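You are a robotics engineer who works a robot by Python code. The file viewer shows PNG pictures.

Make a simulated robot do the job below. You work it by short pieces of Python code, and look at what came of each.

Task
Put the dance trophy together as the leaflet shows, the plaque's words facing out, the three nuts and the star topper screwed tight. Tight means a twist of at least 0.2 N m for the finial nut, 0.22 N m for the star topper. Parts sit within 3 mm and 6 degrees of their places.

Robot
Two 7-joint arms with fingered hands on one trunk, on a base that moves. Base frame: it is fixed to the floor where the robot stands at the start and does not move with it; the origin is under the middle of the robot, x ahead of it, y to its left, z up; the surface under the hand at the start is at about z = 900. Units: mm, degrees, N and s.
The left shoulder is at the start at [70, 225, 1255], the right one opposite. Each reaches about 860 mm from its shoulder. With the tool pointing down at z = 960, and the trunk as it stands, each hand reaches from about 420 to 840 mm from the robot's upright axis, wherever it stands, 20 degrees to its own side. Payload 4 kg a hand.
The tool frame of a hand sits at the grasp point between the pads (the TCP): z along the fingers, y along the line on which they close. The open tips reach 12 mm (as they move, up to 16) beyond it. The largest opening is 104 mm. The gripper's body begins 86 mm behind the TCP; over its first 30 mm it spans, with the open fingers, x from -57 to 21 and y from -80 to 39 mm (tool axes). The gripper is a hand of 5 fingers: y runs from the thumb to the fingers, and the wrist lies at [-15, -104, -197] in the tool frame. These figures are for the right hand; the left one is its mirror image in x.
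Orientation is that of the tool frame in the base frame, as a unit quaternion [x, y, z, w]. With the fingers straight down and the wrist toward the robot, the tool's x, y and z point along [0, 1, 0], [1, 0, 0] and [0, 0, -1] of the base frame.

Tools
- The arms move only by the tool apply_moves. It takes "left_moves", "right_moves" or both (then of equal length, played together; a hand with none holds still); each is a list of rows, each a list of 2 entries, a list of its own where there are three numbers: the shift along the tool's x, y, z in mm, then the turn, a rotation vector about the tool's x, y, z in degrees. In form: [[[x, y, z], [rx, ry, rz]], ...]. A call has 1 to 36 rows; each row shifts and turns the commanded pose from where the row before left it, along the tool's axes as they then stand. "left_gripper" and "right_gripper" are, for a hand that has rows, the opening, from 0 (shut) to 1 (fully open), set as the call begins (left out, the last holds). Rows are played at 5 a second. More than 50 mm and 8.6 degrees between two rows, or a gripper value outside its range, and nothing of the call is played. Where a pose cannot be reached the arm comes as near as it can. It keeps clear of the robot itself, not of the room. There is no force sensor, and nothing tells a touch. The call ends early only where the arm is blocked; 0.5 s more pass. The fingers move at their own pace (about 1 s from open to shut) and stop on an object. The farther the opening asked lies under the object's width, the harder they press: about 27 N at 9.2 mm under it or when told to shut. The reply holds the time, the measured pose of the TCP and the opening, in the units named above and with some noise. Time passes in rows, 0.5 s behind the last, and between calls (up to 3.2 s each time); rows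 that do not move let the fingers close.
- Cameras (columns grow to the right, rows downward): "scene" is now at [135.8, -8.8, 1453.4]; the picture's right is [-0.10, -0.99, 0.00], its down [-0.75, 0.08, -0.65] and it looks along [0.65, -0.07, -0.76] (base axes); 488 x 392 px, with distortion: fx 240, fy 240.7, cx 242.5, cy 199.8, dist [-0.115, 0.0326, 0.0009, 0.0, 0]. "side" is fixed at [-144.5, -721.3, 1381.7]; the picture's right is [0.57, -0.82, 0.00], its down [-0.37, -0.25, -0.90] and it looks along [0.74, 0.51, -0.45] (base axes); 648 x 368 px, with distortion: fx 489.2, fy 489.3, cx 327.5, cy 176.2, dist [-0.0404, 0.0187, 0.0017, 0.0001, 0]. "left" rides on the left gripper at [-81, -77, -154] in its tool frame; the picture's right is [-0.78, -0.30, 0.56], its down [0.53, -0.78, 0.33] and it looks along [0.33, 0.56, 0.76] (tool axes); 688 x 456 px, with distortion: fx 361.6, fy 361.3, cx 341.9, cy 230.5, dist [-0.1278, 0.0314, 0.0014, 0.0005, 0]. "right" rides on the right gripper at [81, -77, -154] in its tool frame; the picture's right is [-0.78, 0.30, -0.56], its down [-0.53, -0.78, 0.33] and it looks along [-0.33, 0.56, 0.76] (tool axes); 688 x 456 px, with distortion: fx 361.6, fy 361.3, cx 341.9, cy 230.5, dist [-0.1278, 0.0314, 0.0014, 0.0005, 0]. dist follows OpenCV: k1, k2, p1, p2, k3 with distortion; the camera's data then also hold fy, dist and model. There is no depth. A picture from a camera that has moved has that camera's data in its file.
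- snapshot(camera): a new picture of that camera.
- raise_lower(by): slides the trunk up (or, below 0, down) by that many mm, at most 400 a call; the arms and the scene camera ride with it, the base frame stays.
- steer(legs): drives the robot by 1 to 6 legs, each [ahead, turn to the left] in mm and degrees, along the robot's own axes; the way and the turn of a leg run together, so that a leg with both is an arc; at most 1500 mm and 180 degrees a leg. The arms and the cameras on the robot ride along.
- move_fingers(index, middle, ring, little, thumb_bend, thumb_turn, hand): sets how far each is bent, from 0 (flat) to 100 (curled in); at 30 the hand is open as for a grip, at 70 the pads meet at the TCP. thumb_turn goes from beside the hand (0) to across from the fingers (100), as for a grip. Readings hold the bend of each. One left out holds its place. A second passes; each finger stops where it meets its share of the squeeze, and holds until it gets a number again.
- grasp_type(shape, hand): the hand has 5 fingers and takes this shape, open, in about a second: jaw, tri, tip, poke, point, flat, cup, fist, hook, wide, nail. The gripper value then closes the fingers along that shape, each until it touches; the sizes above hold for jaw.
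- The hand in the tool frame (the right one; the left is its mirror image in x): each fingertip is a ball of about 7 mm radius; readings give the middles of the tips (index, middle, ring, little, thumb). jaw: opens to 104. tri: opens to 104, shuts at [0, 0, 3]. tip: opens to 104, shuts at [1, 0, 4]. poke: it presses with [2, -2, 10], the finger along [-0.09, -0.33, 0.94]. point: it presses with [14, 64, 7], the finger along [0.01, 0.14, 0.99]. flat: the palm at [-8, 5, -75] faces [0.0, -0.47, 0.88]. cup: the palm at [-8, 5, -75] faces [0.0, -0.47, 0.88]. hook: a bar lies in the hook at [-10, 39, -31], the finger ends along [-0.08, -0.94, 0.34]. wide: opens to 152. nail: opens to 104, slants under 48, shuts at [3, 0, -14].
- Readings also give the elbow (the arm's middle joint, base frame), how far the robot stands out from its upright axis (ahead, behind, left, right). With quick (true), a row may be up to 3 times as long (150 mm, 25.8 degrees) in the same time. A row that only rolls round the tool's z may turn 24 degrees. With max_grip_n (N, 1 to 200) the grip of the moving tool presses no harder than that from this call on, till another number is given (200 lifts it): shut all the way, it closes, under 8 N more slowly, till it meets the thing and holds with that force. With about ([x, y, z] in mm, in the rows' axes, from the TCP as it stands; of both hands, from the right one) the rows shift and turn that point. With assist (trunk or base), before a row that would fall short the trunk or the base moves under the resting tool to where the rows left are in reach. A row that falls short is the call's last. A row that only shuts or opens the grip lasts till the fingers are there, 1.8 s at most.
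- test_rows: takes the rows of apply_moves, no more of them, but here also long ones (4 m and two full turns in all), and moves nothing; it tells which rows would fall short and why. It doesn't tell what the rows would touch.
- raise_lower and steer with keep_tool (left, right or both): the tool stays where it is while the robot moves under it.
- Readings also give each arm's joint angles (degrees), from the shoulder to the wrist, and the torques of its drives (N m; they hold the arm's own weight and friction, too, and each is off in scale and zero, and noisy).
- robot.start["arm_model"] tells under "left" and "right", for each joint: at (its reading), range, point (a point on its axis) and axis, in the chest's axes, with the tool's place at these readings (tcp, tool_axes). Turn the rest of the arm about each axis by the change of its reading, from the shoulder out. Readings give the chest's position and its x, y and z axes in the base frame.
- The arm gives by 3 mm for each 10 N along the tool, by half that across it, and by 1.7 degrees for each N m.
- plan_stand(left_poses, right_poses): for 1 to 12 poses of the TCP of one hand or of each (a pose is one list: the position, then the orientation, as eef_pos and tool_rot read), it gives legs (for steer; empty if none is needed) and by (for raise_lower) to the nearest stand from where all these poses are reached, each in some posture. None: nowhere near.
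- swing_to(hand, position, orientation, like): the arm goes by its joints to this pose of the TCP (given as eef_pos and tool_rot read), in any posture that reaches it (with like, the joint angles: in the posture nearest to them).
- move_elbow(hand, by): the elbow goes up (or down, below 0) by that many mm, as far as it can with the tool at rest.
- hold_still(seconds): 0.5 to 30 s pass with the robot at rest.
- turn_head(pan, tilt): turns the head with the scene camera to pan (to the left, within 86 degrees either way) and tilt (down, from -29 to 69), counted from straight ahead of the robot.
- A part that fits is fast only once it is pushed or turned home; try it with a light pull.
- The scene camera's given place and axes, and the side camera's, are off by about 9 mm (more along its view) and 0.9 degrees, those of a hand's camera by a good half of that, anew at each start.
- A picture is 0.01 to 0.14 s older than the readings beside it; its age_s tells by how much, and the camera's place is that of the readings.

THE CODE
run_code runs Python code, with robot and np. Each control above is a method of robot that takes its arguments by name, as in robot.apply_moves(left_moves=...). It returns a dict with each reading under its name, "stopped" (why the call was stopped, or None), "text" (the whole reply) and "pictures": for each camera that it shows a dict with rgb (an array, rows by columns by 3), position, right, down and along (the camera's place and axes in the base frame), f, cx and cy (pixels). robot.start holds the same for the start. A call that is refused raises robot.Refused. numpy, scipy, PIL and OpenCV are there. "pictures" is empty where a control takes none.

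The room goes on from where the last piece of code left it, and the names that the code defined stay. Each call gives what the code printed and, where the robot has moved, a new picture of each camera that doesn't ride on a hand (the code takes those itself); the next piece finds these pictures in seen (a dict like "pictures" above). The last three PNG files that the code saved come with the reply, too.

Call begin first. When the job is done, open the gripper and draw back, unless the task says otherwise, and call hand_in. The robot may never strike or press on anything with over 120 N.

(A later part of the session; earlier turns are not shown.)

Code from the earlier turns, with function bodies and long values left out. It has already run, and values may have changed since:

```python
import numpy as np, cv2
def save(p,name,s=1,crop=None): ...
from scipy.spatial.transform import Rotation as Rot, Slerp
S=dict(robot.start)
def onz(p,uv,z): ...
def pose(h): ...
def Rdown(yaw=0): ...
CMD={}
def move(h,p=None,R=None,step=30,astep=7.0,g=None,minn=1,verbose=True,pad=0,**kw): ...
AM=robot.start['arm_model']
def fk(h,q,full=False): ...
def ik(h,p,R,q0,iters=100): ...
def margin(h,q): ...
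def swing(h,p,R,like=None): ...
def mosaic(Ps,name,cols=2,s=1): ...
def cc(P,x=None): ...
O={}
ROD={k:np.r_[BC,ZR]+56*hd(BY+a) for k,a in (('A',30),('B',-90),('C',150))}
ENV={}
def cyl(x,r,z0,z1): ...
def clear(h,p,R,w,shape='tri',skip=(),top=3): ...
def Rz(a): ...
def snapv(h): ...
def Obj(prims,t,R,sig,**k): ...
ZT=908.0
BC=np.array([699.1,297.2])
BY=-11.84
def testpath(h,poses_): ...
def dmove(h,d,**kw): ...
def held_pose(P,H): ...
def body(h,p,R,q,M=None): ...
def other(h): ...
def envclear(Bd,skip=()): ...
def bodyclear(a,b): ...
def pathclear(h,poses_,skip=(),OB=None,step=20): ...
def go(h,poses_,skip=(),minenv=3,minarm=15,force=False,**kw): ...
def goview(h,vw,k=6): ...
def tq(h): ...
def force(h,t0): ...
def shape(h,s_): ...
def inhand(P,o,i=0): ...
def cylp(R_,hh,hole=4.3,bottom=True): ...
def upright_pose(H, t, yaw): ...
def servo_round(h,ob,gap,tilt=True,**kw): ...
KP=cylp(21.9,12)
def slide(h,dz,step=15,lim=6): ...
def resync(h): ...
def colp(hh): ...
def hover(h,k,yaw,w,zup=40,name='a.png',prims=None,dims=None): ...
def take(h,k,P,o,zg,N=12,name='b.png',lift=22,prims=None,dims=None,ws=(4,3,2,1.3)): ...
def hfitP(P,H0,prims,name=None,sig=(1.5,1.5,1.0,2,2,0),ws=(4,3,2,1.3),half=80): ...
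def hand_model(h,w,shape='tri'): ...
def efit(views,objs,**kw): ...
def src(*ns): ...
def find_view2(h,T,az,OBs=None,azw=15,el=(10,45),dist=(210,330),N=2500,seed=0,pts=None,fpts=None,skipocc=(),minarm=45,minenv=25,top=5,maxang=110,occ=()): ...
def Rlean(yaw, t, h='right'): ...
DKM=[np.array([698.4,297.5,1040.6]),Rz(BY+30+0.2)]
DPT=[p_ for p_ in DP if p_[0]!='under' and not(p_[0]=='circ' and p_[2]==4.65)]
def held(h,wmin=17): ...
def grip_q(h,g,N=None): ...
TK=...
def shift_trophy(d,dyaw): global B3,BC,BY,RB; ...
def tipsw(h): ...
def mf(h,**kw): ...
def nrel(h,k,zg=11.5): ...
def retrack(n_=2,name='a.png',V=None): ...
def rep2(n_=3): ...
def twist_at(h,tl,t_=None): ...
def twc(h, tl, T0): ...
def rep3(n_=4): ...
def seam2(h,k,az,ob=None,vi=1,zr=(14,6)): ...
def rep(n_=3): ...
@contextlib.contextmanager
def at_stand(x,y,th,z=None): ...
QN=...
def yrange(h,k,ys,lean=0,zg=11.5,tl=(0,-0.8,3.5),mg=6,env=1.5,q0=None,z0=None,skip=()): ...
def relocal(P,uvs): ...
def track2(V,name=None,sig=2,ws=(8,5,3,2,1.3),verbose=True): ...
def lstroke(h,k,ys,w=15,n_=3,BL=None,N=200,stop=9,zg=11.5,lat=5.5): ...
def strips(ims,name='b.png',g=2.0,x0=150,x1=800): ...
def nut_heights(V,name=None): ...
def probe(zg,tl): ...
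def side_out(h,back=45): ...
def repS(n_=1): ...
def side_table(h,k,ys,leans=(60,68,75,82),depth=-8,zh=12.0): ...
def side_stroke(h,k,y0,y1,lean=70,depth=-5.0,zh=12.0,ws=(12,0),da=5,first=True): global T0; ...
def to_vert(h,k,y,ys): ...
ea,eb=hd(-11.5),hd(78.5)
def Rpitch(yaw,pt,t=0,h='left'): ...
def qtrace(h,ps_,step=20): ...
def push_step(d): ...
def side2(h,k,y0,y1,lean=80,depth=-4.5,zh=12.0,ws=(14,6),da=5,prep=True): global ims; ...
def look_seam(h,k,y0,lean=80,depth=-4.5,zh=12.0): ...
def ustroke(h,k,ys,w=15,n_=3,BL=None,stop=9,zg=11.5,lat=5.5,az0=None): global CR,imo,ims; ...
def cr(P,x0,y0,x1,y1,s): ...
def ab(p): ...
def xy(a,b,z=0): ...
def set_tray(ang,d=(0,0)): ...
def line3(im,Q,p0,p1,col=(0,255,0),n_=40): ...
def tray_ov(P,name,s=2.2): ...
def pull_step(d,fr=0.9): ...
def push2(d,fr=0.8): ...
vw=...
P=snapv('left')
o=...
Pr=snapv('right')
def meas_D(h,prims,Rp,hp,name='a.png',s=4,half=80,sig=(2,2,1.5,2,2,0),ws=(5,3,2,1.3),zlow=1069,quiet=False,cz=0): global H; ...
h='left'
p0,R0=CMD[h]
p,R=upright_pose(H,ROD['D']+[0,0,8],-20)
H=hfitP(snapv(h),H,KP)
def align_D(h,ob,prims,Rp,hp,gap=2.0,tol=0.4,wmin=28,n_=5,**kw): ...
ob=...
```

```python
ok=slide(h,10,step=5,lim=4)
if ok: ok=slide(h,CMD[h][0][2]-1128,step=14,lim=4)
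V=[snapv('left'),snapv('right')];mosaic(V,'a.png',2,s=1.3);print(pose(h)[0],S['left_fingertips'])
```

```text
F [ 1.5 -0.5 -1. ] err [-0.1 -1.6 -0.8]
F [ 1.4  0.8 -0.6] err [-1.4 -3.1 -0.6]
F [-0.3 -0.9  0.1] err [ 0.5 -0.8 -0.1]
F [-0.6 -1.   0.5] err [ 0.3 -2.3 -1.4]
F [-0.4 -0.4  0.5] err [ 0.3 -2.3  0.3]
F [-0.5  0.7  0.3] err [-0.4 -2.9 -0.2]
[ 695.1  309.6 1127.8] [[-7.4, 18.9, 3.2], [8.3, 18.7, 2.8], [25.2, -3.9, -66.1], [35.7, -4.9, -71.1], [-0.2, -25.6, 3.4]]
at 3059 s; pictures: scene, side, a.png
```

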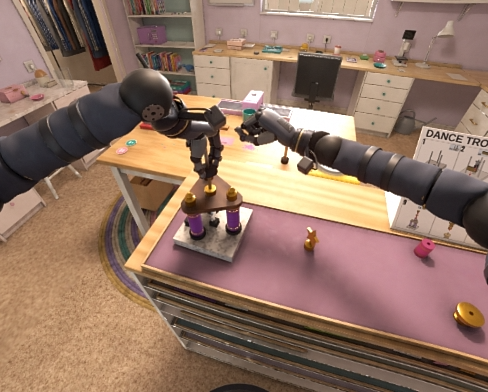

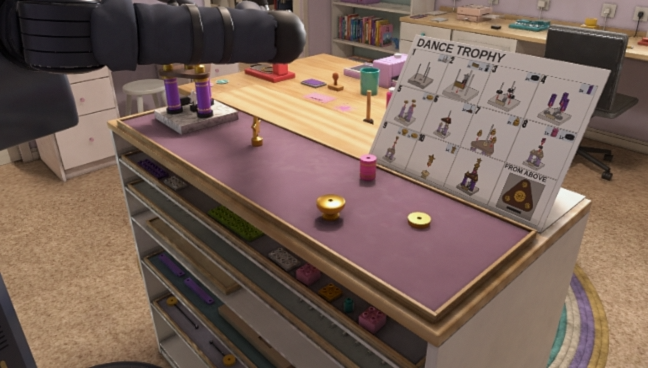

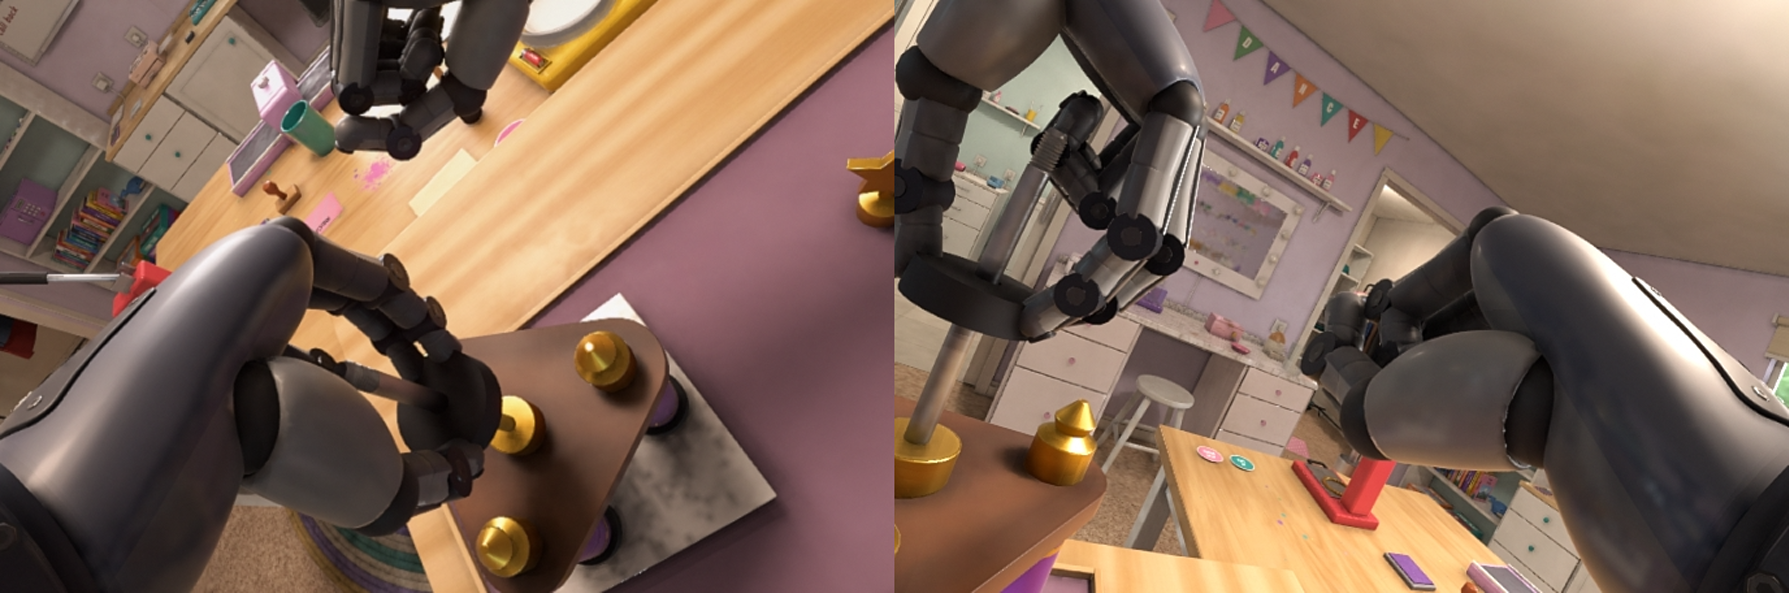

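```python
ok=slide(h,18,step=6,lim=4)
grip_q(h,54/104,200);resync(h);move(h,np.r_[ROD['D'][:2],1225],step=15,pad=1)
ENV['kD']=[cyl(ROD['D'],21.9,1067,1079)];TK=list(TK)+['kD','pk','g3D','cupD','topD'];TK.remove('pk');TK.append('pkD')
V=[snapv('left'),snapv('right')]
def stack_fit(V,prims,z0,key,name='a.png',half=110,s=3):
    o=efit(V,[Obj([x for x in DPT if x[0]=='seg' or (x[0]=='sil' and x[2]>20)],DKM[0],DKM[1],[1,1,0.1,0,0,0.7],self=['deck','rodD'],name='deck',step=2),Obj(prims,np.r_[ROD['D'][:2],z0],np.eye(3),[1,1,2,1.5,1.5,0],self=[key,'rodD'],name=key,step=1)],ws=(5,3,2,1.3),name=name,s=s,crop=(np.r_[ROD['D'][:2],z0+15],half),camsig=(0.8,0.05));return o
o=stack_fit(V,cylp(21.9,12,hole=0),1067,'kD')
```

```text
F [ 0.  -1.3  0. ] err [ 0.3 -2.4 -0.1]
F [-0.  -0.1  0.8] err [ 0.2 -2.7 -0. ]
F [ 0.8 -0.5  0.1] err [ 1.3 -3.   0.2]
left at [ 692.7  312.2 1224.8] err [-1.1  0.9 -0.2] [-0.   0.  -0.1] w 53.8 t 3065.7
cams [[-0.17, -0.05, 1.47], [0.18, -0.39, 1.65]]
deck t [ 693.5  311.5 1041. ] d [-0.3  0.2 -0.  -0.   0.  -1. ] sd [0.5 0.5 0.1 0.  0.  0.1] inl [(0, 217, 223), (1, 73, 80)]
kD t [ 694.   311.8 1067.1] d [ 0.3  0.5  0.1  0.1 -0.3 -0. ] sd [0.5 0.5 0.2 0.2 0.3 0. ] inl [(0, 107, 108), (1, 64, 64)]
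at 3066 s; pictures: scene, side, a.png
```

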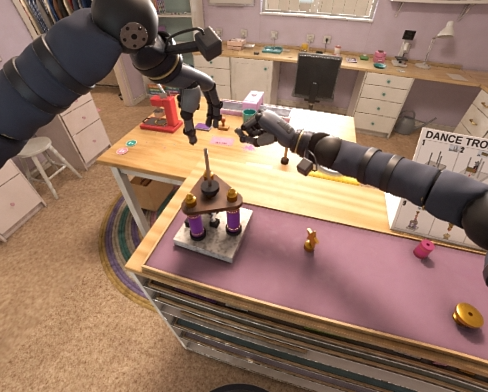

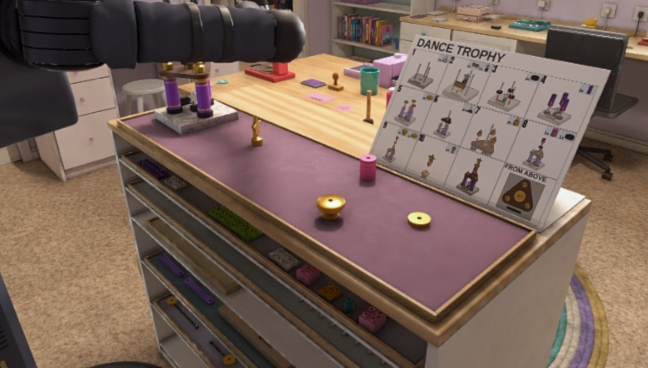

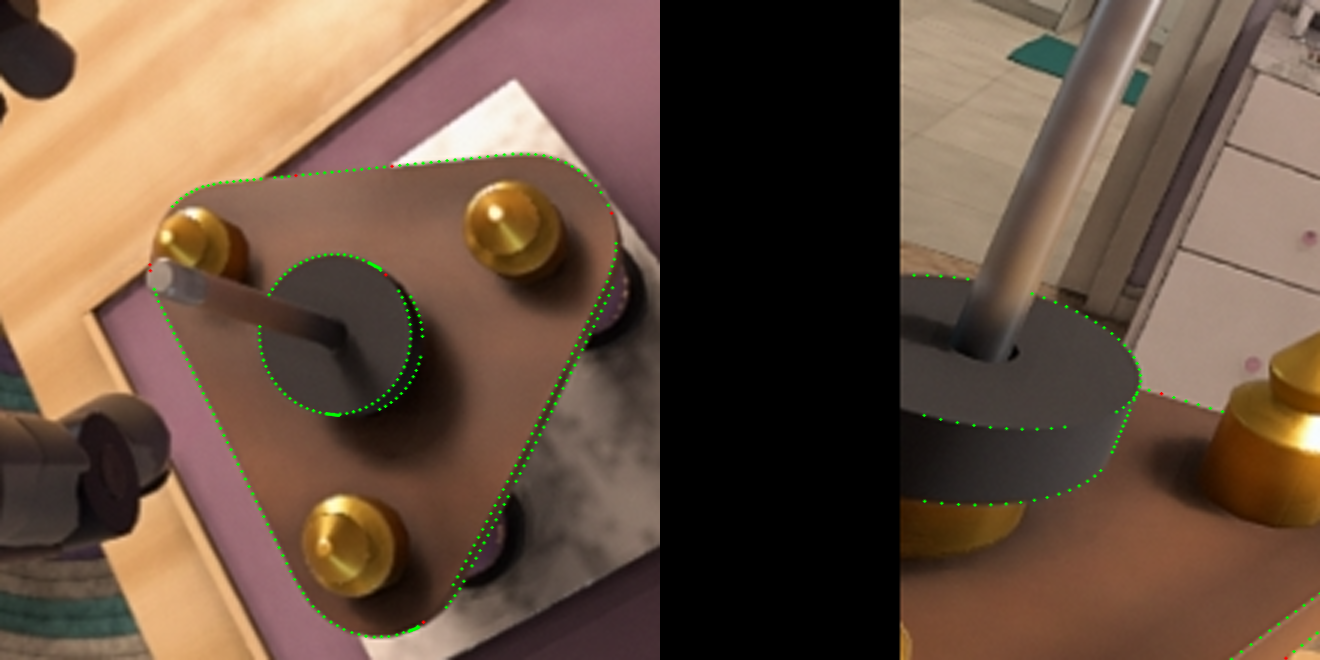

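```python
dy=o[0]['d'][5];R2=Rz(dy)[:2,:2];shift_trophy(o[0]['t'][:2]-(R2@(DKM[0][:2]-BC)+BC),dy);print(BC,BY,ROD['D'])
DPT0=list(DPT);DPT[:]=[x for x in DPT0 if x[0]=='seg' or (x[0]=='sil' and x[2]>20)]+[('circ',(0,0,38),21.9,'top'),('sil',(0,0),21.9,26,38)]
ROD['D'][2]=1181.2
dS=(-2.5*ea-17*eb)
for k in ('pk','cup','g3','top'):
    O[k]=O[k]+dS;ENV[k]=[(t,c_+dS[:2],r_,z0,z1) for t,c_,r_,z0,z1 in ENV[k]]
resync('left');resync('right');go('left',[(CMD['left'][0]+[0,120,20],CMD['left'][1])],pad=1);shape('left','fist');resync('left')
Mt=hand_model('right',40,'tri');OBs=[body('right',ROD['D']+[0,0,z],Rdown(y),ik('right',ROD['D']+[0,0,z],Rdown(y),QN['right'])[0],Mt) for z in (60,0,-60) for y in (25,50)]
vw=find_view2('left',ROD['D'],90,OBs=OBs,azw=25,el=(-2,10),dist=(170,240),N=6000,fpts=[ROD['D']+[0,0,55],ROD['D']-[0,0,120]],skipocc=('rodD',),minenv=30,minarm=45)
```

```text
[695.2 311.6] -14.5727292150783 [ 693.5  311.5 1182.8]
path (40.4, 'rodD') 89 left at [ 693.   431.5 1245.9] err [0.6 0.  0.7] [ 0.   0.  -0.2] w 53.8 t 3067.4
[ 810.1  341.5 1151.2] {'D': 195, 'az': 83, 'el': -1, 'env': 81, 'arm': 47, 'mg': 27, 'occ': 0.0, 'ang': 81}
[ 805.5  353.9 1142.4] {'D': 204, 'az': 82, 'el': 7, 'env': 83, 'arm': 50, 'mg': 29, 'occ': 0.0, 'ang': 73}
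[ 816.4  375.  1150.4] {'D': 210, 'az': 86, 'el': 8, 'env': 101, 'arm': 62, 'mg': 34, 'occ': 0.0, 'ang': 69}
[ 776.   396.  1113.2] {'D': 206, 'az': 102, 'el': 5, 'env': 81, 'arm': 51, 'mg': 33, 'occ': 0.0, 'ang': 59}
[ 776.8  394.1 1105.9] {'D': 210, 'az': 98, 'el': 4, 'env': 76, 'arm': 50, 'mg': 32, 'occ': 0.0, 'ang': 59}
at 3069 s; pictures: scene, side
```

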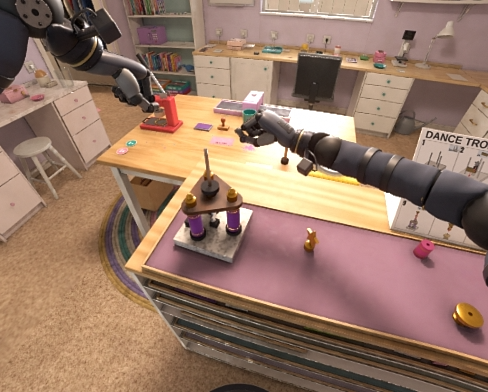

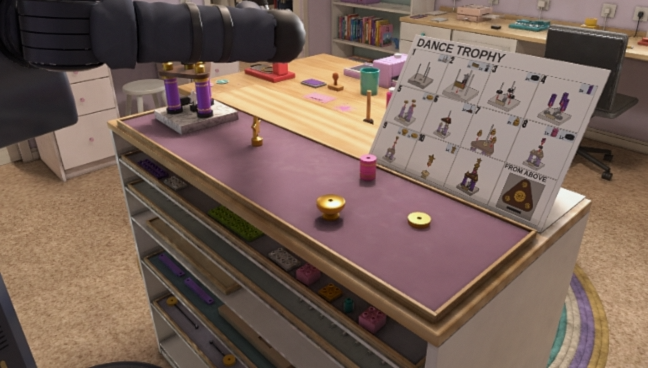

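```python
go('right',[(np.array([720,100,1150.]),Rlean(20,40,'right'))],pad=1);shape('right','tri');grip_q('right',50/104,200);resync('right');resync('left')
VIEWL=goview('left',vw[1:4]);resync('left')
for k,zg,w in (('pk',36,48),('g3',6,60),('cup',25,72)):
    for yaw in (-75,-60,-45,-30,-15,0,15,30,45):
        R=Rdown(yaw);p=np.r_[O[k][:2],ZT+zg]-R@[0,0.2,3.8];q,ok=ik('right',p,R,S['right_joint angles'],80)
        print(k,yaw,ok,round(margin('right',q).min()),round(q[5]),clear('right',p,R,w,'tri',skip=(k,'mat','table','rimL'),top=2))
```

```text
path (101.3, 'rodD') 187 right at [ 720.   102.1 1149.6] err [ 0.   2.1 -0.4] [-0.2 -0.  -0.1] w 0.0 t 3071.8
{'D': 204, 'az': 82, 'el': 7, 'env': 83, 'arm': 50, 'mg': 29, 'occ': 0.0, 'ang': 73}
path (82.9, 'nA') 228 left at [ 806.4  354.9 1141.7] err [ 0.9  1.  -0.7] [ 0.2 -0.5 -0.2] w 0.0 t 3077.3
pk -75 True 5 -75 [('leaf', 45.8), ('cup', 112.3)]
pk -60 True 3 -68 [('leaf', 40.6), ('cup', 116.6)]
pk -45 False 0 -1 [('leaf', 35.9), ('cup', 119.3)]
pk -30 False 0 17 [('leaf', 33.3), ('cup', 110.4)]
pk -15 False 0 23 [('leaf', 31.7), ('cup', 103.7)]
pk 0 False 0 27 [('leaf', 30.3), ('cup', 100.1)]
pk 15 False 0 29 [('leaf', 31.5), ('cup', 100.0)]
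pk 30 True 2 33 [('leaf', 35.2), ('cup', 103.4)]
pk 45 True 5 42 [('leaf', 41.3), ('cup', 109.9)]
g3 -75 True 0 -14 [('cup', 77.9), ('leaf', 104.3)]
g3 -60 True 0 -17 [('cup', 76.9), ('leaf', 95.5)]
g3 -45 True 0 -15 [('cup', 80.1), ('leaf', 89.2)]
g3 -30 True 0 -9 [('leaf', 85.7), ('cup', 87.1)]
g3 -15 True 0 6 [('leaf', 83.0), ('cup', 96.8)]
g3 0 True 3 48 [('leaf', 81.5), ('cup', 107.3)]
g3 15 True 0 48 [('leaf', 83.4), ('cup', 117.6)]
g3 30 True 0 51 [('leaf', 88.6), ('cup', 117.1)]
g3 45 True 0 61 [('leaf', 96.6), ('cup', 104.7)]
cup -75 True 1 -44 [('g3', 85.2), ('pk', 142.2)]
cup -60 True 0 -42 [('g3', 82.6), ('pk', 129.0)]
cup -45 True 0 -40 [('g3', 83.4), ('pk', 117.0)]
cup -30 True 0 -37 [('g3', 89.1), ('pk', 107.4)]
cup -15 True 0 -31 [('g3', 98.9), ('pk', 101.4)]
cup 0 True 1 -18 [('pk', 98.1), ('g3', 105.9)]
cup 15 True 13 53 [('pk', 94.9), ('g3', 106.6)]
cup 30 True 15 66 [('pk', 97.2), ('g3', 110.8)]
cup 45 True 13 71 [('pk', 104.6), ('g3', 115.6)]
at 3077 s; pictures: scene, side
```

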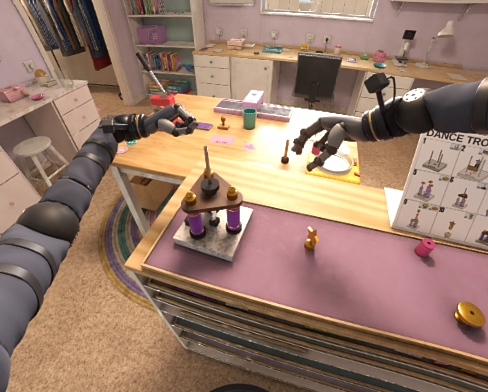

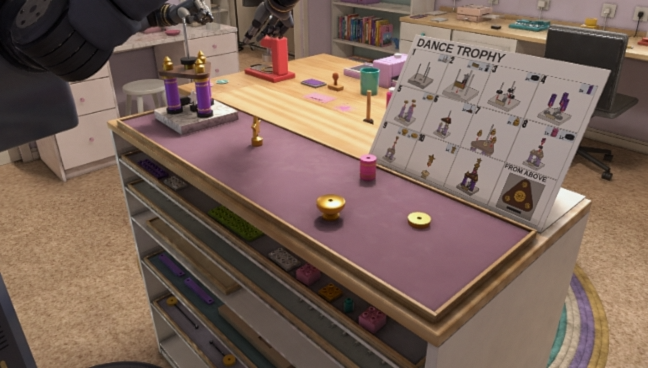

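```python
print(S['right_joint angles'],S['right_elbow'],S['chest position'],AM['right']['range'])
for k,zg,w in (('pk',36,48),('g3',6,60),('cup',25,72)):
    for yaw in (-60,-30,-15,0,15,30,45):
        R=Rdown(yaw);p=np.r_[O[k][:2],ZT+zg]-R@[0,0.2,3.8];q,ok=ik('right',p,R,QN['right'],80)
        print(k,yaw,ok,round(margin('right',q).min()),q)
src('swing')
```

```text
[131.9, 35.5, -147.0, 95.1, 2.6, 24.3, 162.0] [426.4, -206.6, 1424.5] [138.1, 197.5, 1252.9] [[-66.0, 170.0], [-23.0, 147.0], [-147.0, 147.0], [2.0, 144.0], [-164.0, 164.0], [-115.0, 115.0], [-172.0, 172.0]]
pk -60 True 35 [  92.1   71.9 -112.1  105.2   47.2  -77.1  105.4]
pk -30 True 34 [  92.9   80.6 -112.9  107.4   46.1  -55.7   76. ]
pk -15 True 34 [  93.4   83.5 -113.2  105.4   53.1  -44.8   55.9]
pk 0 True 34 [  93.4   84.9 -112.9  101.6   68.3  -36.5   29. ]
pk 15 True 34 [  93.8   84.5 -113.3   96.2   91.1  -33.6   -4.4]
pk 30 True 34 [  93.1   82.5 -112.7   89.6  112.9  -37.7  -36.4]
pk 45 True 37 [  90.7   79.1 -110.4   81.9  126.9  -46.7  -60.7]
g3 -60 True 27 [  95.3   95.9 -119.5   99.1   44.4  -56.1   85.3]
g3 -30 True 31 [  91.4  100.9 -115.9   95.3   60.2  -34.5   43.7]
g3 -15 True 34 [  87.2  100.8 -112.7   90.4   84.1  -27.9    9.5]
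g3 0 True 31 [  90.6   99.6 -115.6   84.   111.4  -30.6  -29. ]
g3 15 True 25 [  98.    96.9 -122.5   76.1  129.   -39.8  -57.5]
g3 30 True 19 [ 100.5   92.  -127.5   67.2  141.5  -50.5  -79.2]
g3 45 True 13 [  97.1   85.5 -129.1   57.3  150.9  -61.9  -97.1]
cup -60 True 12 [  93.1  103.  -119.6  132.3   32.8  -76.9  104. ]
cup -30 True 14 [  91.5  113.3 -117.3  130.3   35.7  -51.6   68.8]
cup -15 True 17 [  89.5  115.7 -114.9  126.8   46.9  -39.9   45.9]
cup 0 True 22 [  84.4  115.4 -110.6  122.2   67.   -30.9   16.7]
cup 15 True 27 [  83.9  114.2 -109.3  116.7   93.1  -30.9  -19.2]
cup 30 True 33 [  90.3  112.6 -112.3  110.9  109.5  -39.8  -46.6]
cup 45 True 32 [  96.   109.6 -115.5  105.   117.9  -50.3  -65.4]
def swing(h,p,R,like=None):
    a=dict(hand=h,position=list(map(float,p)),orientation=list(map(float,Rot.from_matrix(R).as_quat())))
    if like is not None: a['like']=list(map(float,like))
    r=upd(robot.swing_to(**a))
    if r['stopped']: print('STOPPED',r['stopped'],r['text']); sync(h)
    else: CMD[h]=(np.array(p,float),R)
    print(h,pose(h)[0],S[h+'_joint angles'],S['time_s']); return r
at 3077 s; pictures: none, as the robot has not moved
```

```python
resync('right');R0=CMD['right'][1];ps_=[(np.array([660,-20,1170.]),R0)];print(pathclear('right',ps_),testpath('right',ps_))
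go('right',ps_,pad=1)
q,ok=ik('right',np.array([640,-40,1150.]),Rdown(-5),QN['right'],80);print(q,ok)
swing('right',[640,-40,1150],Rdown(-5),like=q);resync('right');resync('left');print(CMD['left'][0],S['chest position'])
```

```text
{'ik': False, 'env': (163.0, 'top'), 'arm': 250, 'mg': 0, 'q': array([ 140.5,   60.5, -147. ,  101. ,  -22.7,   38.8,  172. ])} right hand would fall short: row 1 (row 1: joint 3, 7 at its end (1 is at the shoulder); short by 12.0 mm and 1.0 degrees; another posture of the arm reaches the last pose; with assist the robot looks for a place from which the rows are in reach) [1]
NOT MOVED {'ik': False, 'env': (163.0, 'top'), 'arm': 250, 'mg': 0, 'q': array([ 140.5,   60.5, -147. ,  101. ,  -22.7,   38.8,  172. ])} right hand would fall short: row 1 (row 1: joint 3, 7 at its end (1 is at the shoulder); short by 12.0 mm and 1.0 degrees; another posture of the arm reaches the last pose; with assist the robot looks for a place from which the rows are in reach) [1]
Traceback (most recent call last):
  File "code356", line 2, in <module>
    go('right',ps_,pad=1)
    ~~^^^^^^^^^^^^^^^^^^^
  File "code37", line 38, in go
    print('NOT MOVED',pc,t);raise RuntimeError('path')
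                            ^^^^^^^^^^^^^^^^^^^^^^^^^^
RuntimeError: path
at 3077 s; pictures: scene, side
```

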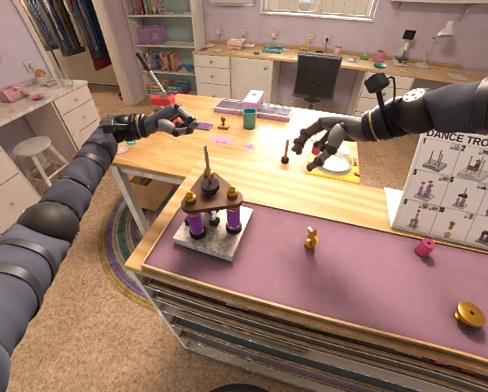

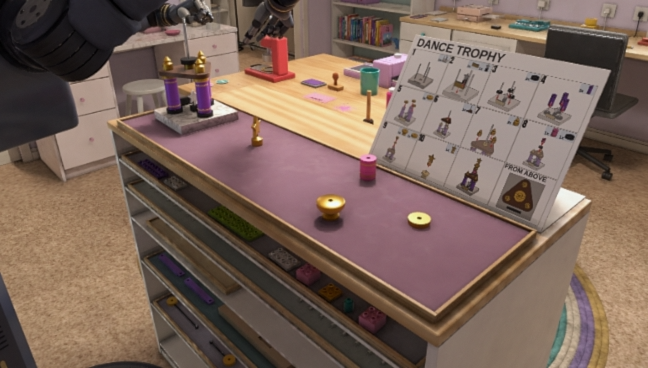

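```python
q0=np.array(S['right_joint angles']);pT=np.array([690,20,1170.]);RT=Rdown(0);q1,ok=ik('right',pT,RT,QN['right'],80);print(q1,ok)
OB=body('left',*CMD['left'],S['left_joint angles']);worst=1e9
for t in np.linspace(0,1,9):
    q=q0+(q1-q0)*t;P_,R_=fk('right',q)[:2];Bd=body('right',P_,R_,q);e=envclear(Bd);worst=min(worst,e[0]);print(round(t,2),P_,e,round(bodyclear(Bd,OB)))
if worst>80:
    swing('right',pT,RT,like=q1);resync('right');resync('left');print(CMD['left'][0],S['chest position'])
```

```text
[109.4  49.1 -93.2 111.4  72.9 -79.3  64.7] True
0.0 [ 719.4  101.6 1150.3] (151.8679903929782, 'nB') 229
0.12 [ 749.2  128.2 1179.4] (151.05241399292214, 'nB') 202
0.25 [ 774.9  136.7 1204. ] (161.66109642090575, 'nB') 201
0.38 [ 793.6  130.1 1218.9] (179.23324283183322, 'nB') 216
0.5 [ 801.5  113.3 1221.8] (193.48777156848146, 'nB') 229
0.62 [ 795.7   91.1 1213.6] (201.4341630402958, 'nB') 250
0.75 [ 774.6   67.3 1198.5] (206.12635517321047, 'nB') 275
0.88 [ 738.5   43.8 1182.1] (187.66708549624613, 'top') 295
1.0 [ 690.   20. 1170.] (176.951061152035, 'top') 319
right [ 690.2   19.4 1170.8] [107.5, 49.1, -90.1, 111.4, 72.5, -81.1, 63.9] 3080.6
[ 806.8  354.9 1141.9] [139.7, 197.6, 1252.2]
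at 3081 s; pictures: scene, side
```

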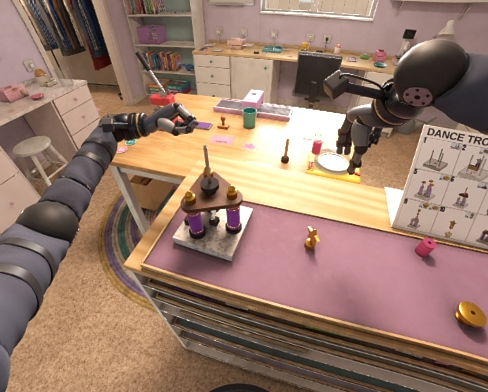

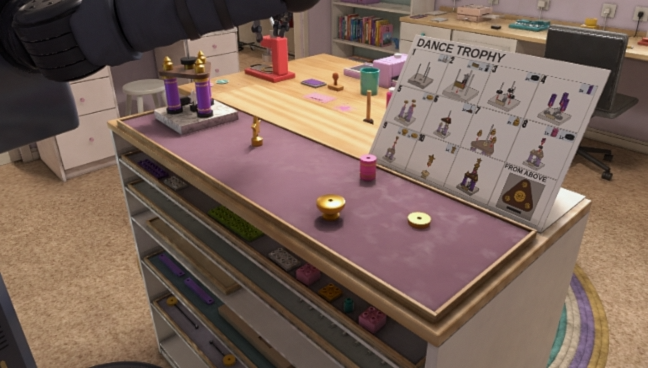

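```python
P,o=hover('right','pk',-25,50,zup=30);O['pk']=o['t']+[0,0,45];save(P,'b.png',1.8)
```

```text
right w 48.9 [8.5, 32.9, 4.7] [-9.7, 32.0, 4.2] [-0.3, -33.1, 3.0] None
path (102.8, 'leaf') 330 right at [ 649.1 -270.9 1087.8] err [-0.7 -2.4 -2.2] [ 0.1 -0.1 -0.2] w 48.9 t 3083.8
path (23.0, 'pk') 330 right at [ 649.2 -266.6  982.6] err [-0.6  1.9 -0.4] [-0.4  0.  -0.1] w 48.9 t 3085.2
cams [[-0.05, -0.02, -0.1]]
pk t [ 651.7 -267.7  908. ] d [1.9 0.7 0.  0.  0.  0. ] sd [0.5 0.6 0.3 0.  0.  0. ] inl [(0, 37, 52)]
at 3085 s; pictures: scene, side, a.png, b.png
```

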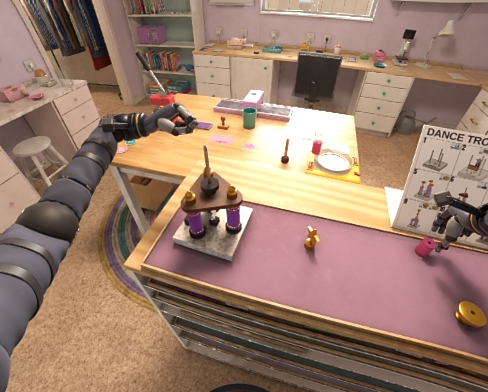

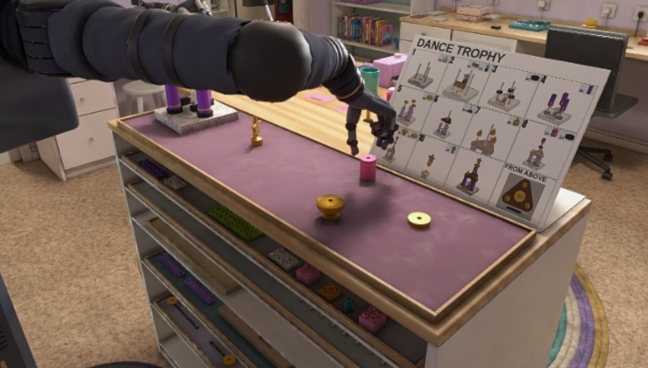

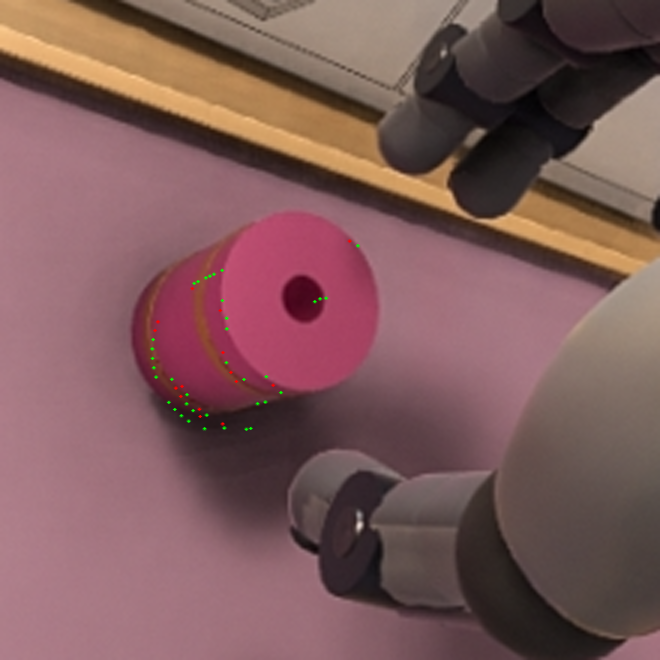

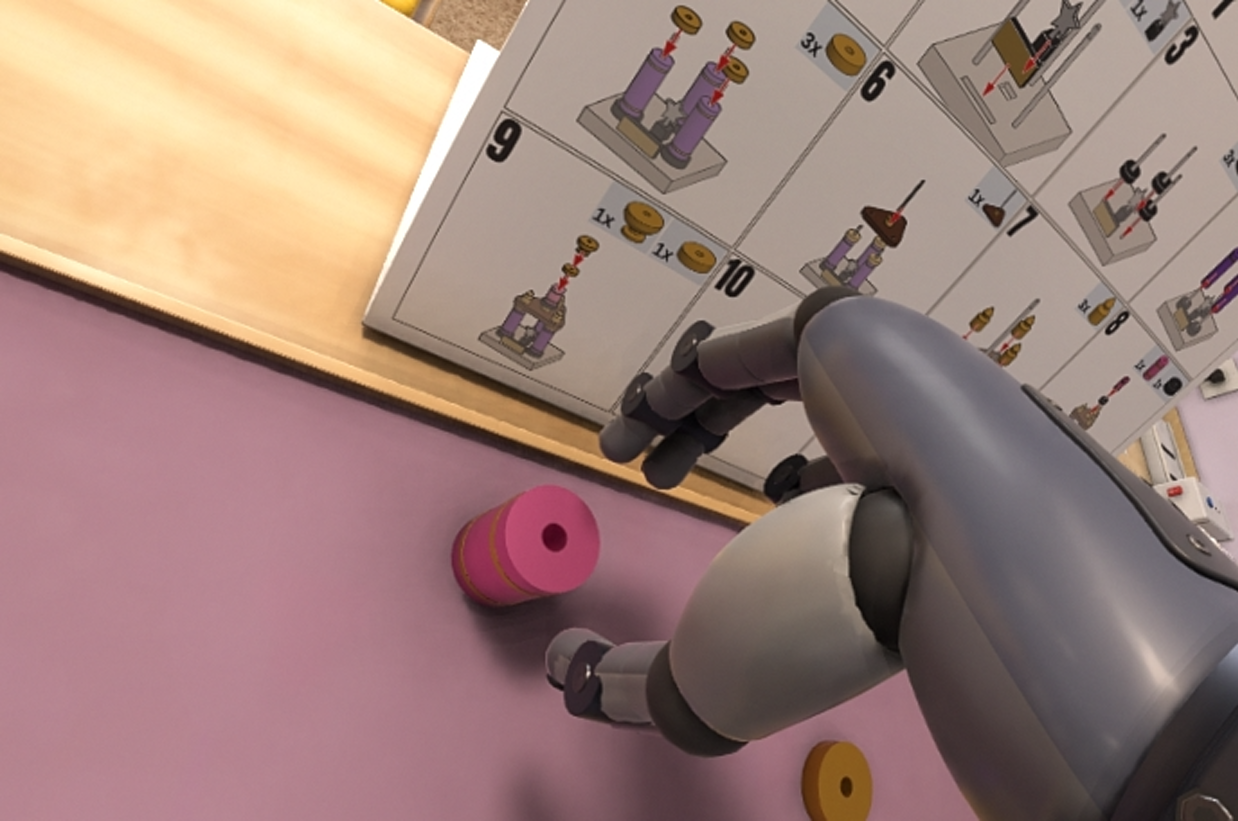

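```python
Q=cc(P);c_=onz(Q,(554/1.8,537/1.8),953);print(c_,c_-O['pk']);dcorr=c_-np.array([649.8,-268.5,953])
PKP=colp(45)
o=efit([P],[Obj(PKP,np.r_[c_[:2],ZT],np.eye(3),[2,2,0.3,0,0,0],self=['pk'],name='pk')],ws=(4,3,2,1.3),name='a.png',s=3,crop=(c_,110))[0]
print(onz(Q,(846/1.8,787/1.8),918),O['g3'])
```

```text
[ 655.5 -262.9  953. ] [ 3.9  4.8 -0. ]
cams [[-0.01, -0.0, 0.02]]
pk t [ 655.6 -262.8  908. ] d [ 0.1  0.  -0.   0.  -0.  -0. ] sd [0.5 0.5 0.3 0.  0.  0. ] inl [(0, 170, 198)]
[ 551.6 -432.   918. ] [ 545.8 -436.5  918. ]
at 3085 s; pictures: a.png
```

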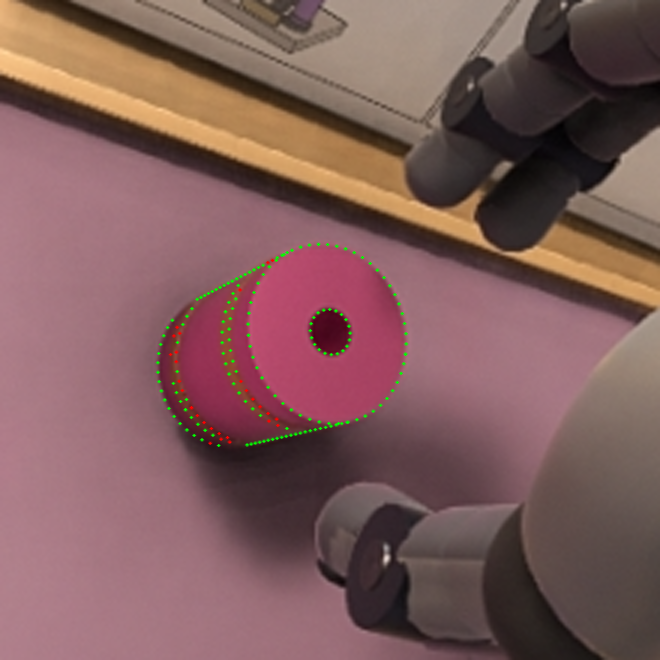

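```python
for k in ('cup','g3','top'):
    d_=np.array([5.8,5.0,0]);O[k]=O[k]+d_;ENV[k]=[(t,c_+d_[:2],r_,z0,z1) for t,c_,r_,z0,z1 in ENV[k]]
O['pk']=o['t']+[0,0,45];ENV['pk']=[cyl(O['pk'],17,908,953)];h='right';PKP=cylp(17,45)
move(h,O['pk']+[0,0,22],pad=1);P=snapv(h)
o=efit([P],[Obj(PKP,np.r_[O['pk'][:2],ZT],np.eye(3),[2,2,0.3,0,0,0],self=['pk'],name='pk')],ws=(4,3,2,1.3),name=None)[0]
H=take(h,'pk',P,o,33,N=14,lift=25,prims=PKP)
```

```text
right at [ 655.6 -261.2  974.3] err [-0.   1.6 -0.7] [-0.4  0.  -0.1] w 48.9 t 3085.7
cams [[-0.08, 0.01, -0.51]]
pk t [ 656.9 -263.1  908.2] d [ 1.3 -0.2  0.2  0.  -0.  -0. ] sd [0.5 0.5 0.3 0.  0.  0. ] inl [(0, 130, 134)]
shift [  0.   -1.3 -29.6]
right at [ 656.3 -264.7  943.9] err [ 0.6 -0.6 -1.5] [-0.4  0.  -0.1] w 48.9 t 3086.7
right w 25.2 [8.6, 18.4, 3.5] [-9.3, 18.0, 3.7] [-0.1, -25.8, 3.5] None
  settled w 23.3 [8.8, 17.9, 3.8] [-8.8, 18.1, 2.9] [-0.9, -23.1, 2.3]
right at [ 656.  -264.2  970.6] err [ 0.3 -0.1  0.2] [-0.4  0.  -0.1] w 23.5 t 3090.0
cams [[0.03, 0.01, 0.2]]
pk t [ 654.9 -264.   934. ] d [-0.5 -0.2 -0.4 -1.1  0.7  0. ] sd [0.5 0.5 0.4 0.2 0.2 0. ] inl [(0, 107, 111)]
H [-0.4 -1.  37.4] axis [ 0.  0. -1.]
at 3090 s; pictures: scene, side, b.png
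```

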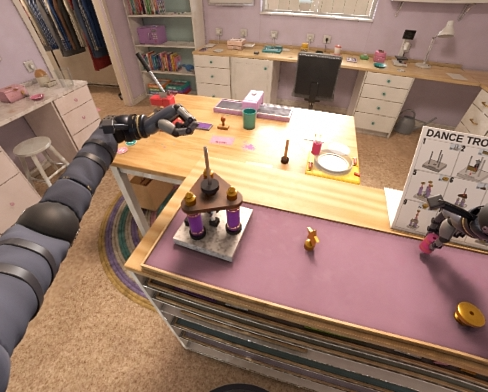

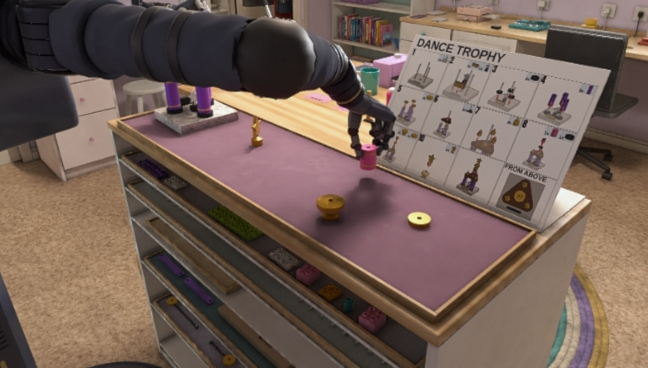

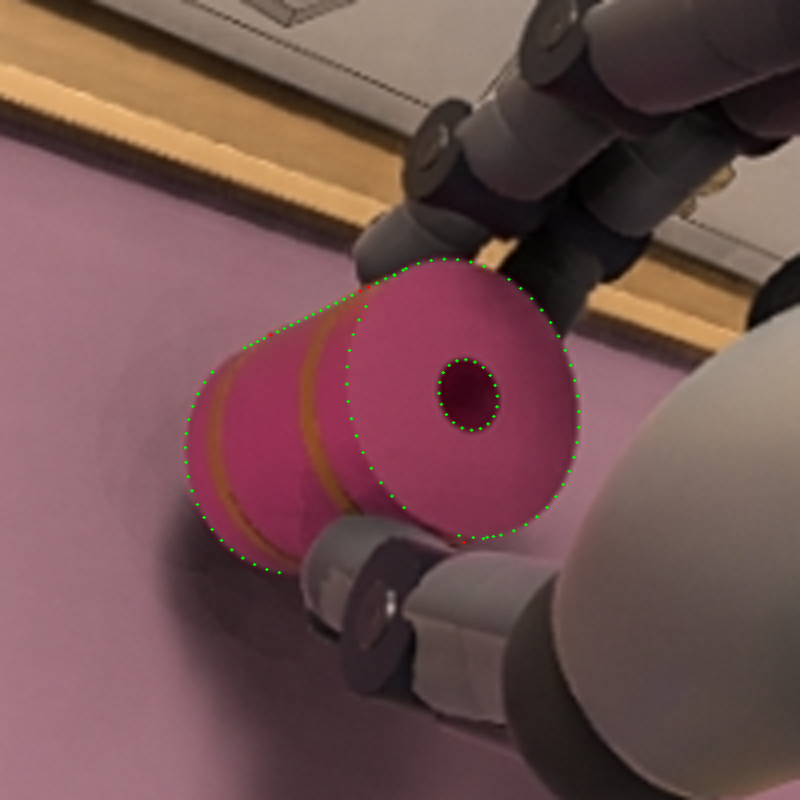

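```python
def carry_D(h,prims,yaw,wmin,gap=9,via=None):
    global H
    p0,R0=CMD[h];p,R=upright_pose(H,ROD['D']+[0,0,gap],yaw);Rm=Slerp([0,1],Rot.from_matrix([R0,R]))(0.6).as_matrix()
    go(h,[(np.r_[p0[:2],1030+H[0][2]],R0)],minenv=5,step=18);held(h,wmin);H=hfitP(snapv(h),H,prims)
    go(h,[(np.array([660,80,1110+H[0][2]]),Rm)],step=25,astep=6,pad=1);held(h,wmin);H=hfitP(snapv(h),H,prims)
    p,R=upright_pose(H,ROD['D']+[0,0,gap],yaw)
    go(h,[(p+[-10,-80,14],R),(p+[0,0,12],R)],step=20,astep=6,pad=1);held(h,wmin);resync(h);resync(other(h));go(h,[(p,R)],step=8,pad=1)
carry_D(h,PKP,25,18)
ob=meas_D(h,PKP,17,45,zlow=1081,cz=12,half=95,s=3.5)
```

```text
path (59.0, 'leaf') 330 right at [ 654.9 -265.  1067.4] err [-0.8 -0.9  0. ] [-0.4  0.  -0.1] w 23.5 t 3091.8
t 3091.8 H [-0.4 -1.1 37.1] tilt [1.  0.4] bottom z 122.85
path (99.2, 'leaf') 267 right at [ 660.3   80.9 1146.9] err [ 0.3  0.9 -0.2] [-0.4  0.2 -0.2] w 23.5 t 3095.3
t 3095.3 H [-0.5 -0.9 37.4] tilt [1.1 0.4] bottom z 201.5
path (47.0, 'rodD') 93 right at [ 693.7  312.6 1235.6] err [-0.4  1.  -4. ] [-0.2 -0.1 -0.1] w 23.8 t 3099.4
path (36.8, 'rodD') 86 right at [ 694.5  309.4 1227.2] err [ 0.4 -2.2 -0.4] [-0.2  0.4  0. ] w 23.8 t 3100.3
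off [0.39, -0.97, 9.51] sd [0.5 0.5 0.3] tilt [0.3 0.1] rod shift [-0.  -0.7  0. ] cams [[-0.3, 0.1, -0.1], [0.3, 0.1, 0.0]] w 23.8
at 3100 s; pictures: scene, side, a.png
```

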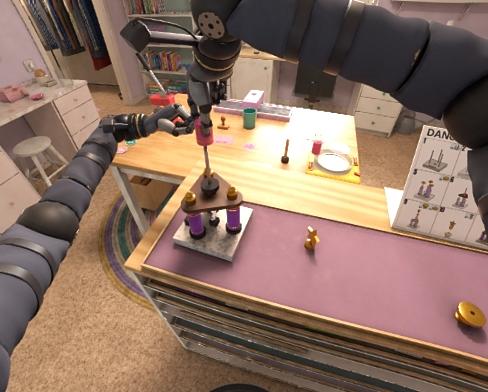

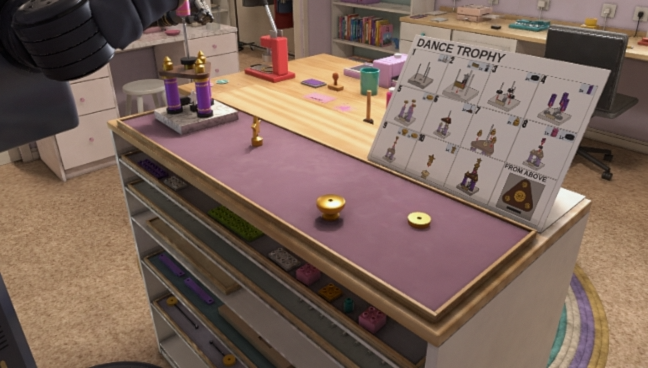

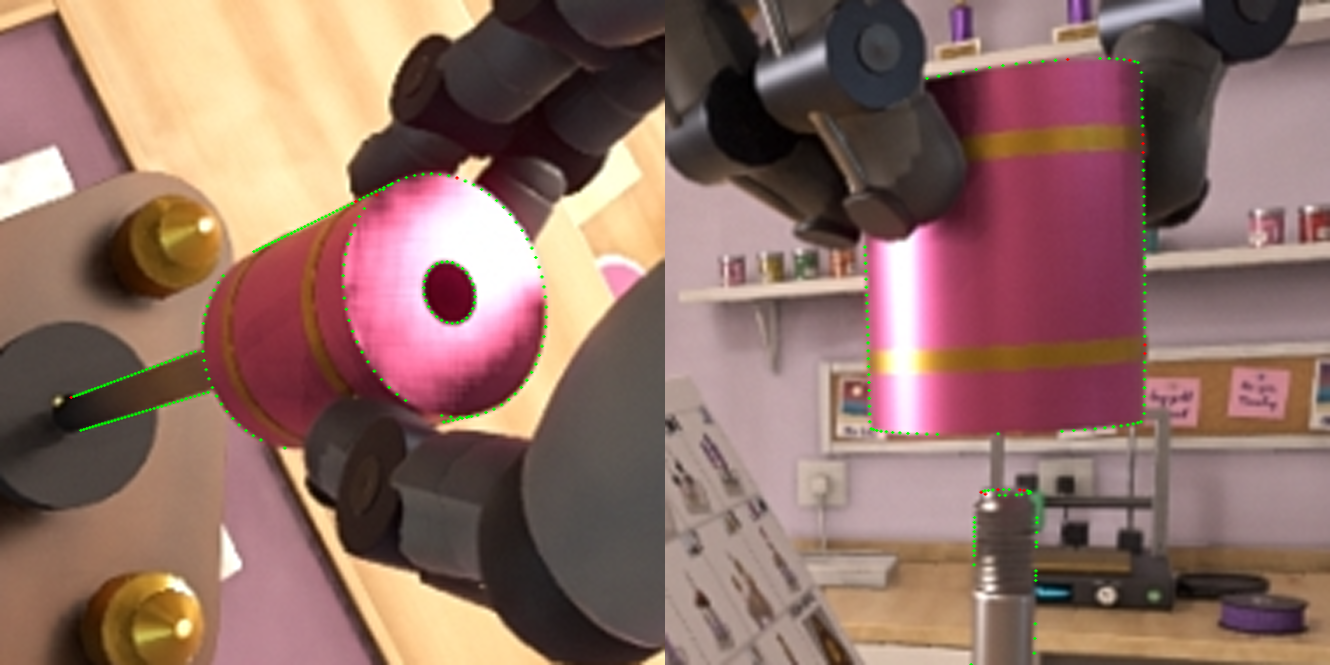

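```python
kw=dict(zlow=1081,cz=12,half=95,s=3.5)
ob=align_D(h,ob,PKP,17,45,wmin=18,**kw)
if np.linalg.norm(ob['off'][:2])<0.65:
    t0=tq(h);dmove(h,[0,0,-ob['off'][2]-7],step=2,pad=1);F=force(h,t0);print('F',F);ob=meas_D(h,PKP,17,45,name='b.png',**kw)
    if F[2]>-3 and ob['off'][2]<-5:
        ok=slide(h,14,step=7,lim=4)
        if ok: ok=slide(h,ROD['D'][2]+ob['off'][2]-14-1083,step=16,lim=4)
        print(ok,pose(h)[0]);mosaic([snapv('right'),snapv('left')],'c.png',2,s=1.3)
```

```text
off [-1.04, -0.03, 2.3] sd [0.5 0.5 0.3] tilt [-0.2  0.1] rod shift [-0.1 -0.9  0.1] cams [[-0.1, -0.1, -0.3], [0.2, 0.4, -0.2]] w 23.8
off [-0.51, 0.15, 2.15] sd [0.5 0.5 0.5] tilt [-0.3  0.1] rod shift [ 0.  -0.9  0. ] cams [[-0.3, 0.0, -0.1], [0.3, 0.2, 0.0]] w 23.8
off [-0.03, -0.68, 1.94] sd [0.5 0.5 0.3] tilt [-0.3  0.3] rod shift [-0.1 -0.8  0. ] cams [[-0.2, 0.0, -0.4], [0.2, 0.2, 0.2]] w 23.8
off [-0.13, -0.63, 2.04] sd [0.5 0.5 0.5] tilt [-0.   0.2] rod shift [-0.1 -0.9  0. ] cams [[-0.1, -0.1, -0.2], [0.2, 0.3, 0.3]] w 23.3
off [-0.17, 1.16, 2.35] sd [0.5 0.5 0.5] tilt [ 0.5 -0.7] rod shift [ 0.3 -0.7  0. ] cams [[-0.6, -0.3, -0.0], [0.6, 0.5, -0.0]] w 23.0
at 3103 s; pictures: scene, side, a.png
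```

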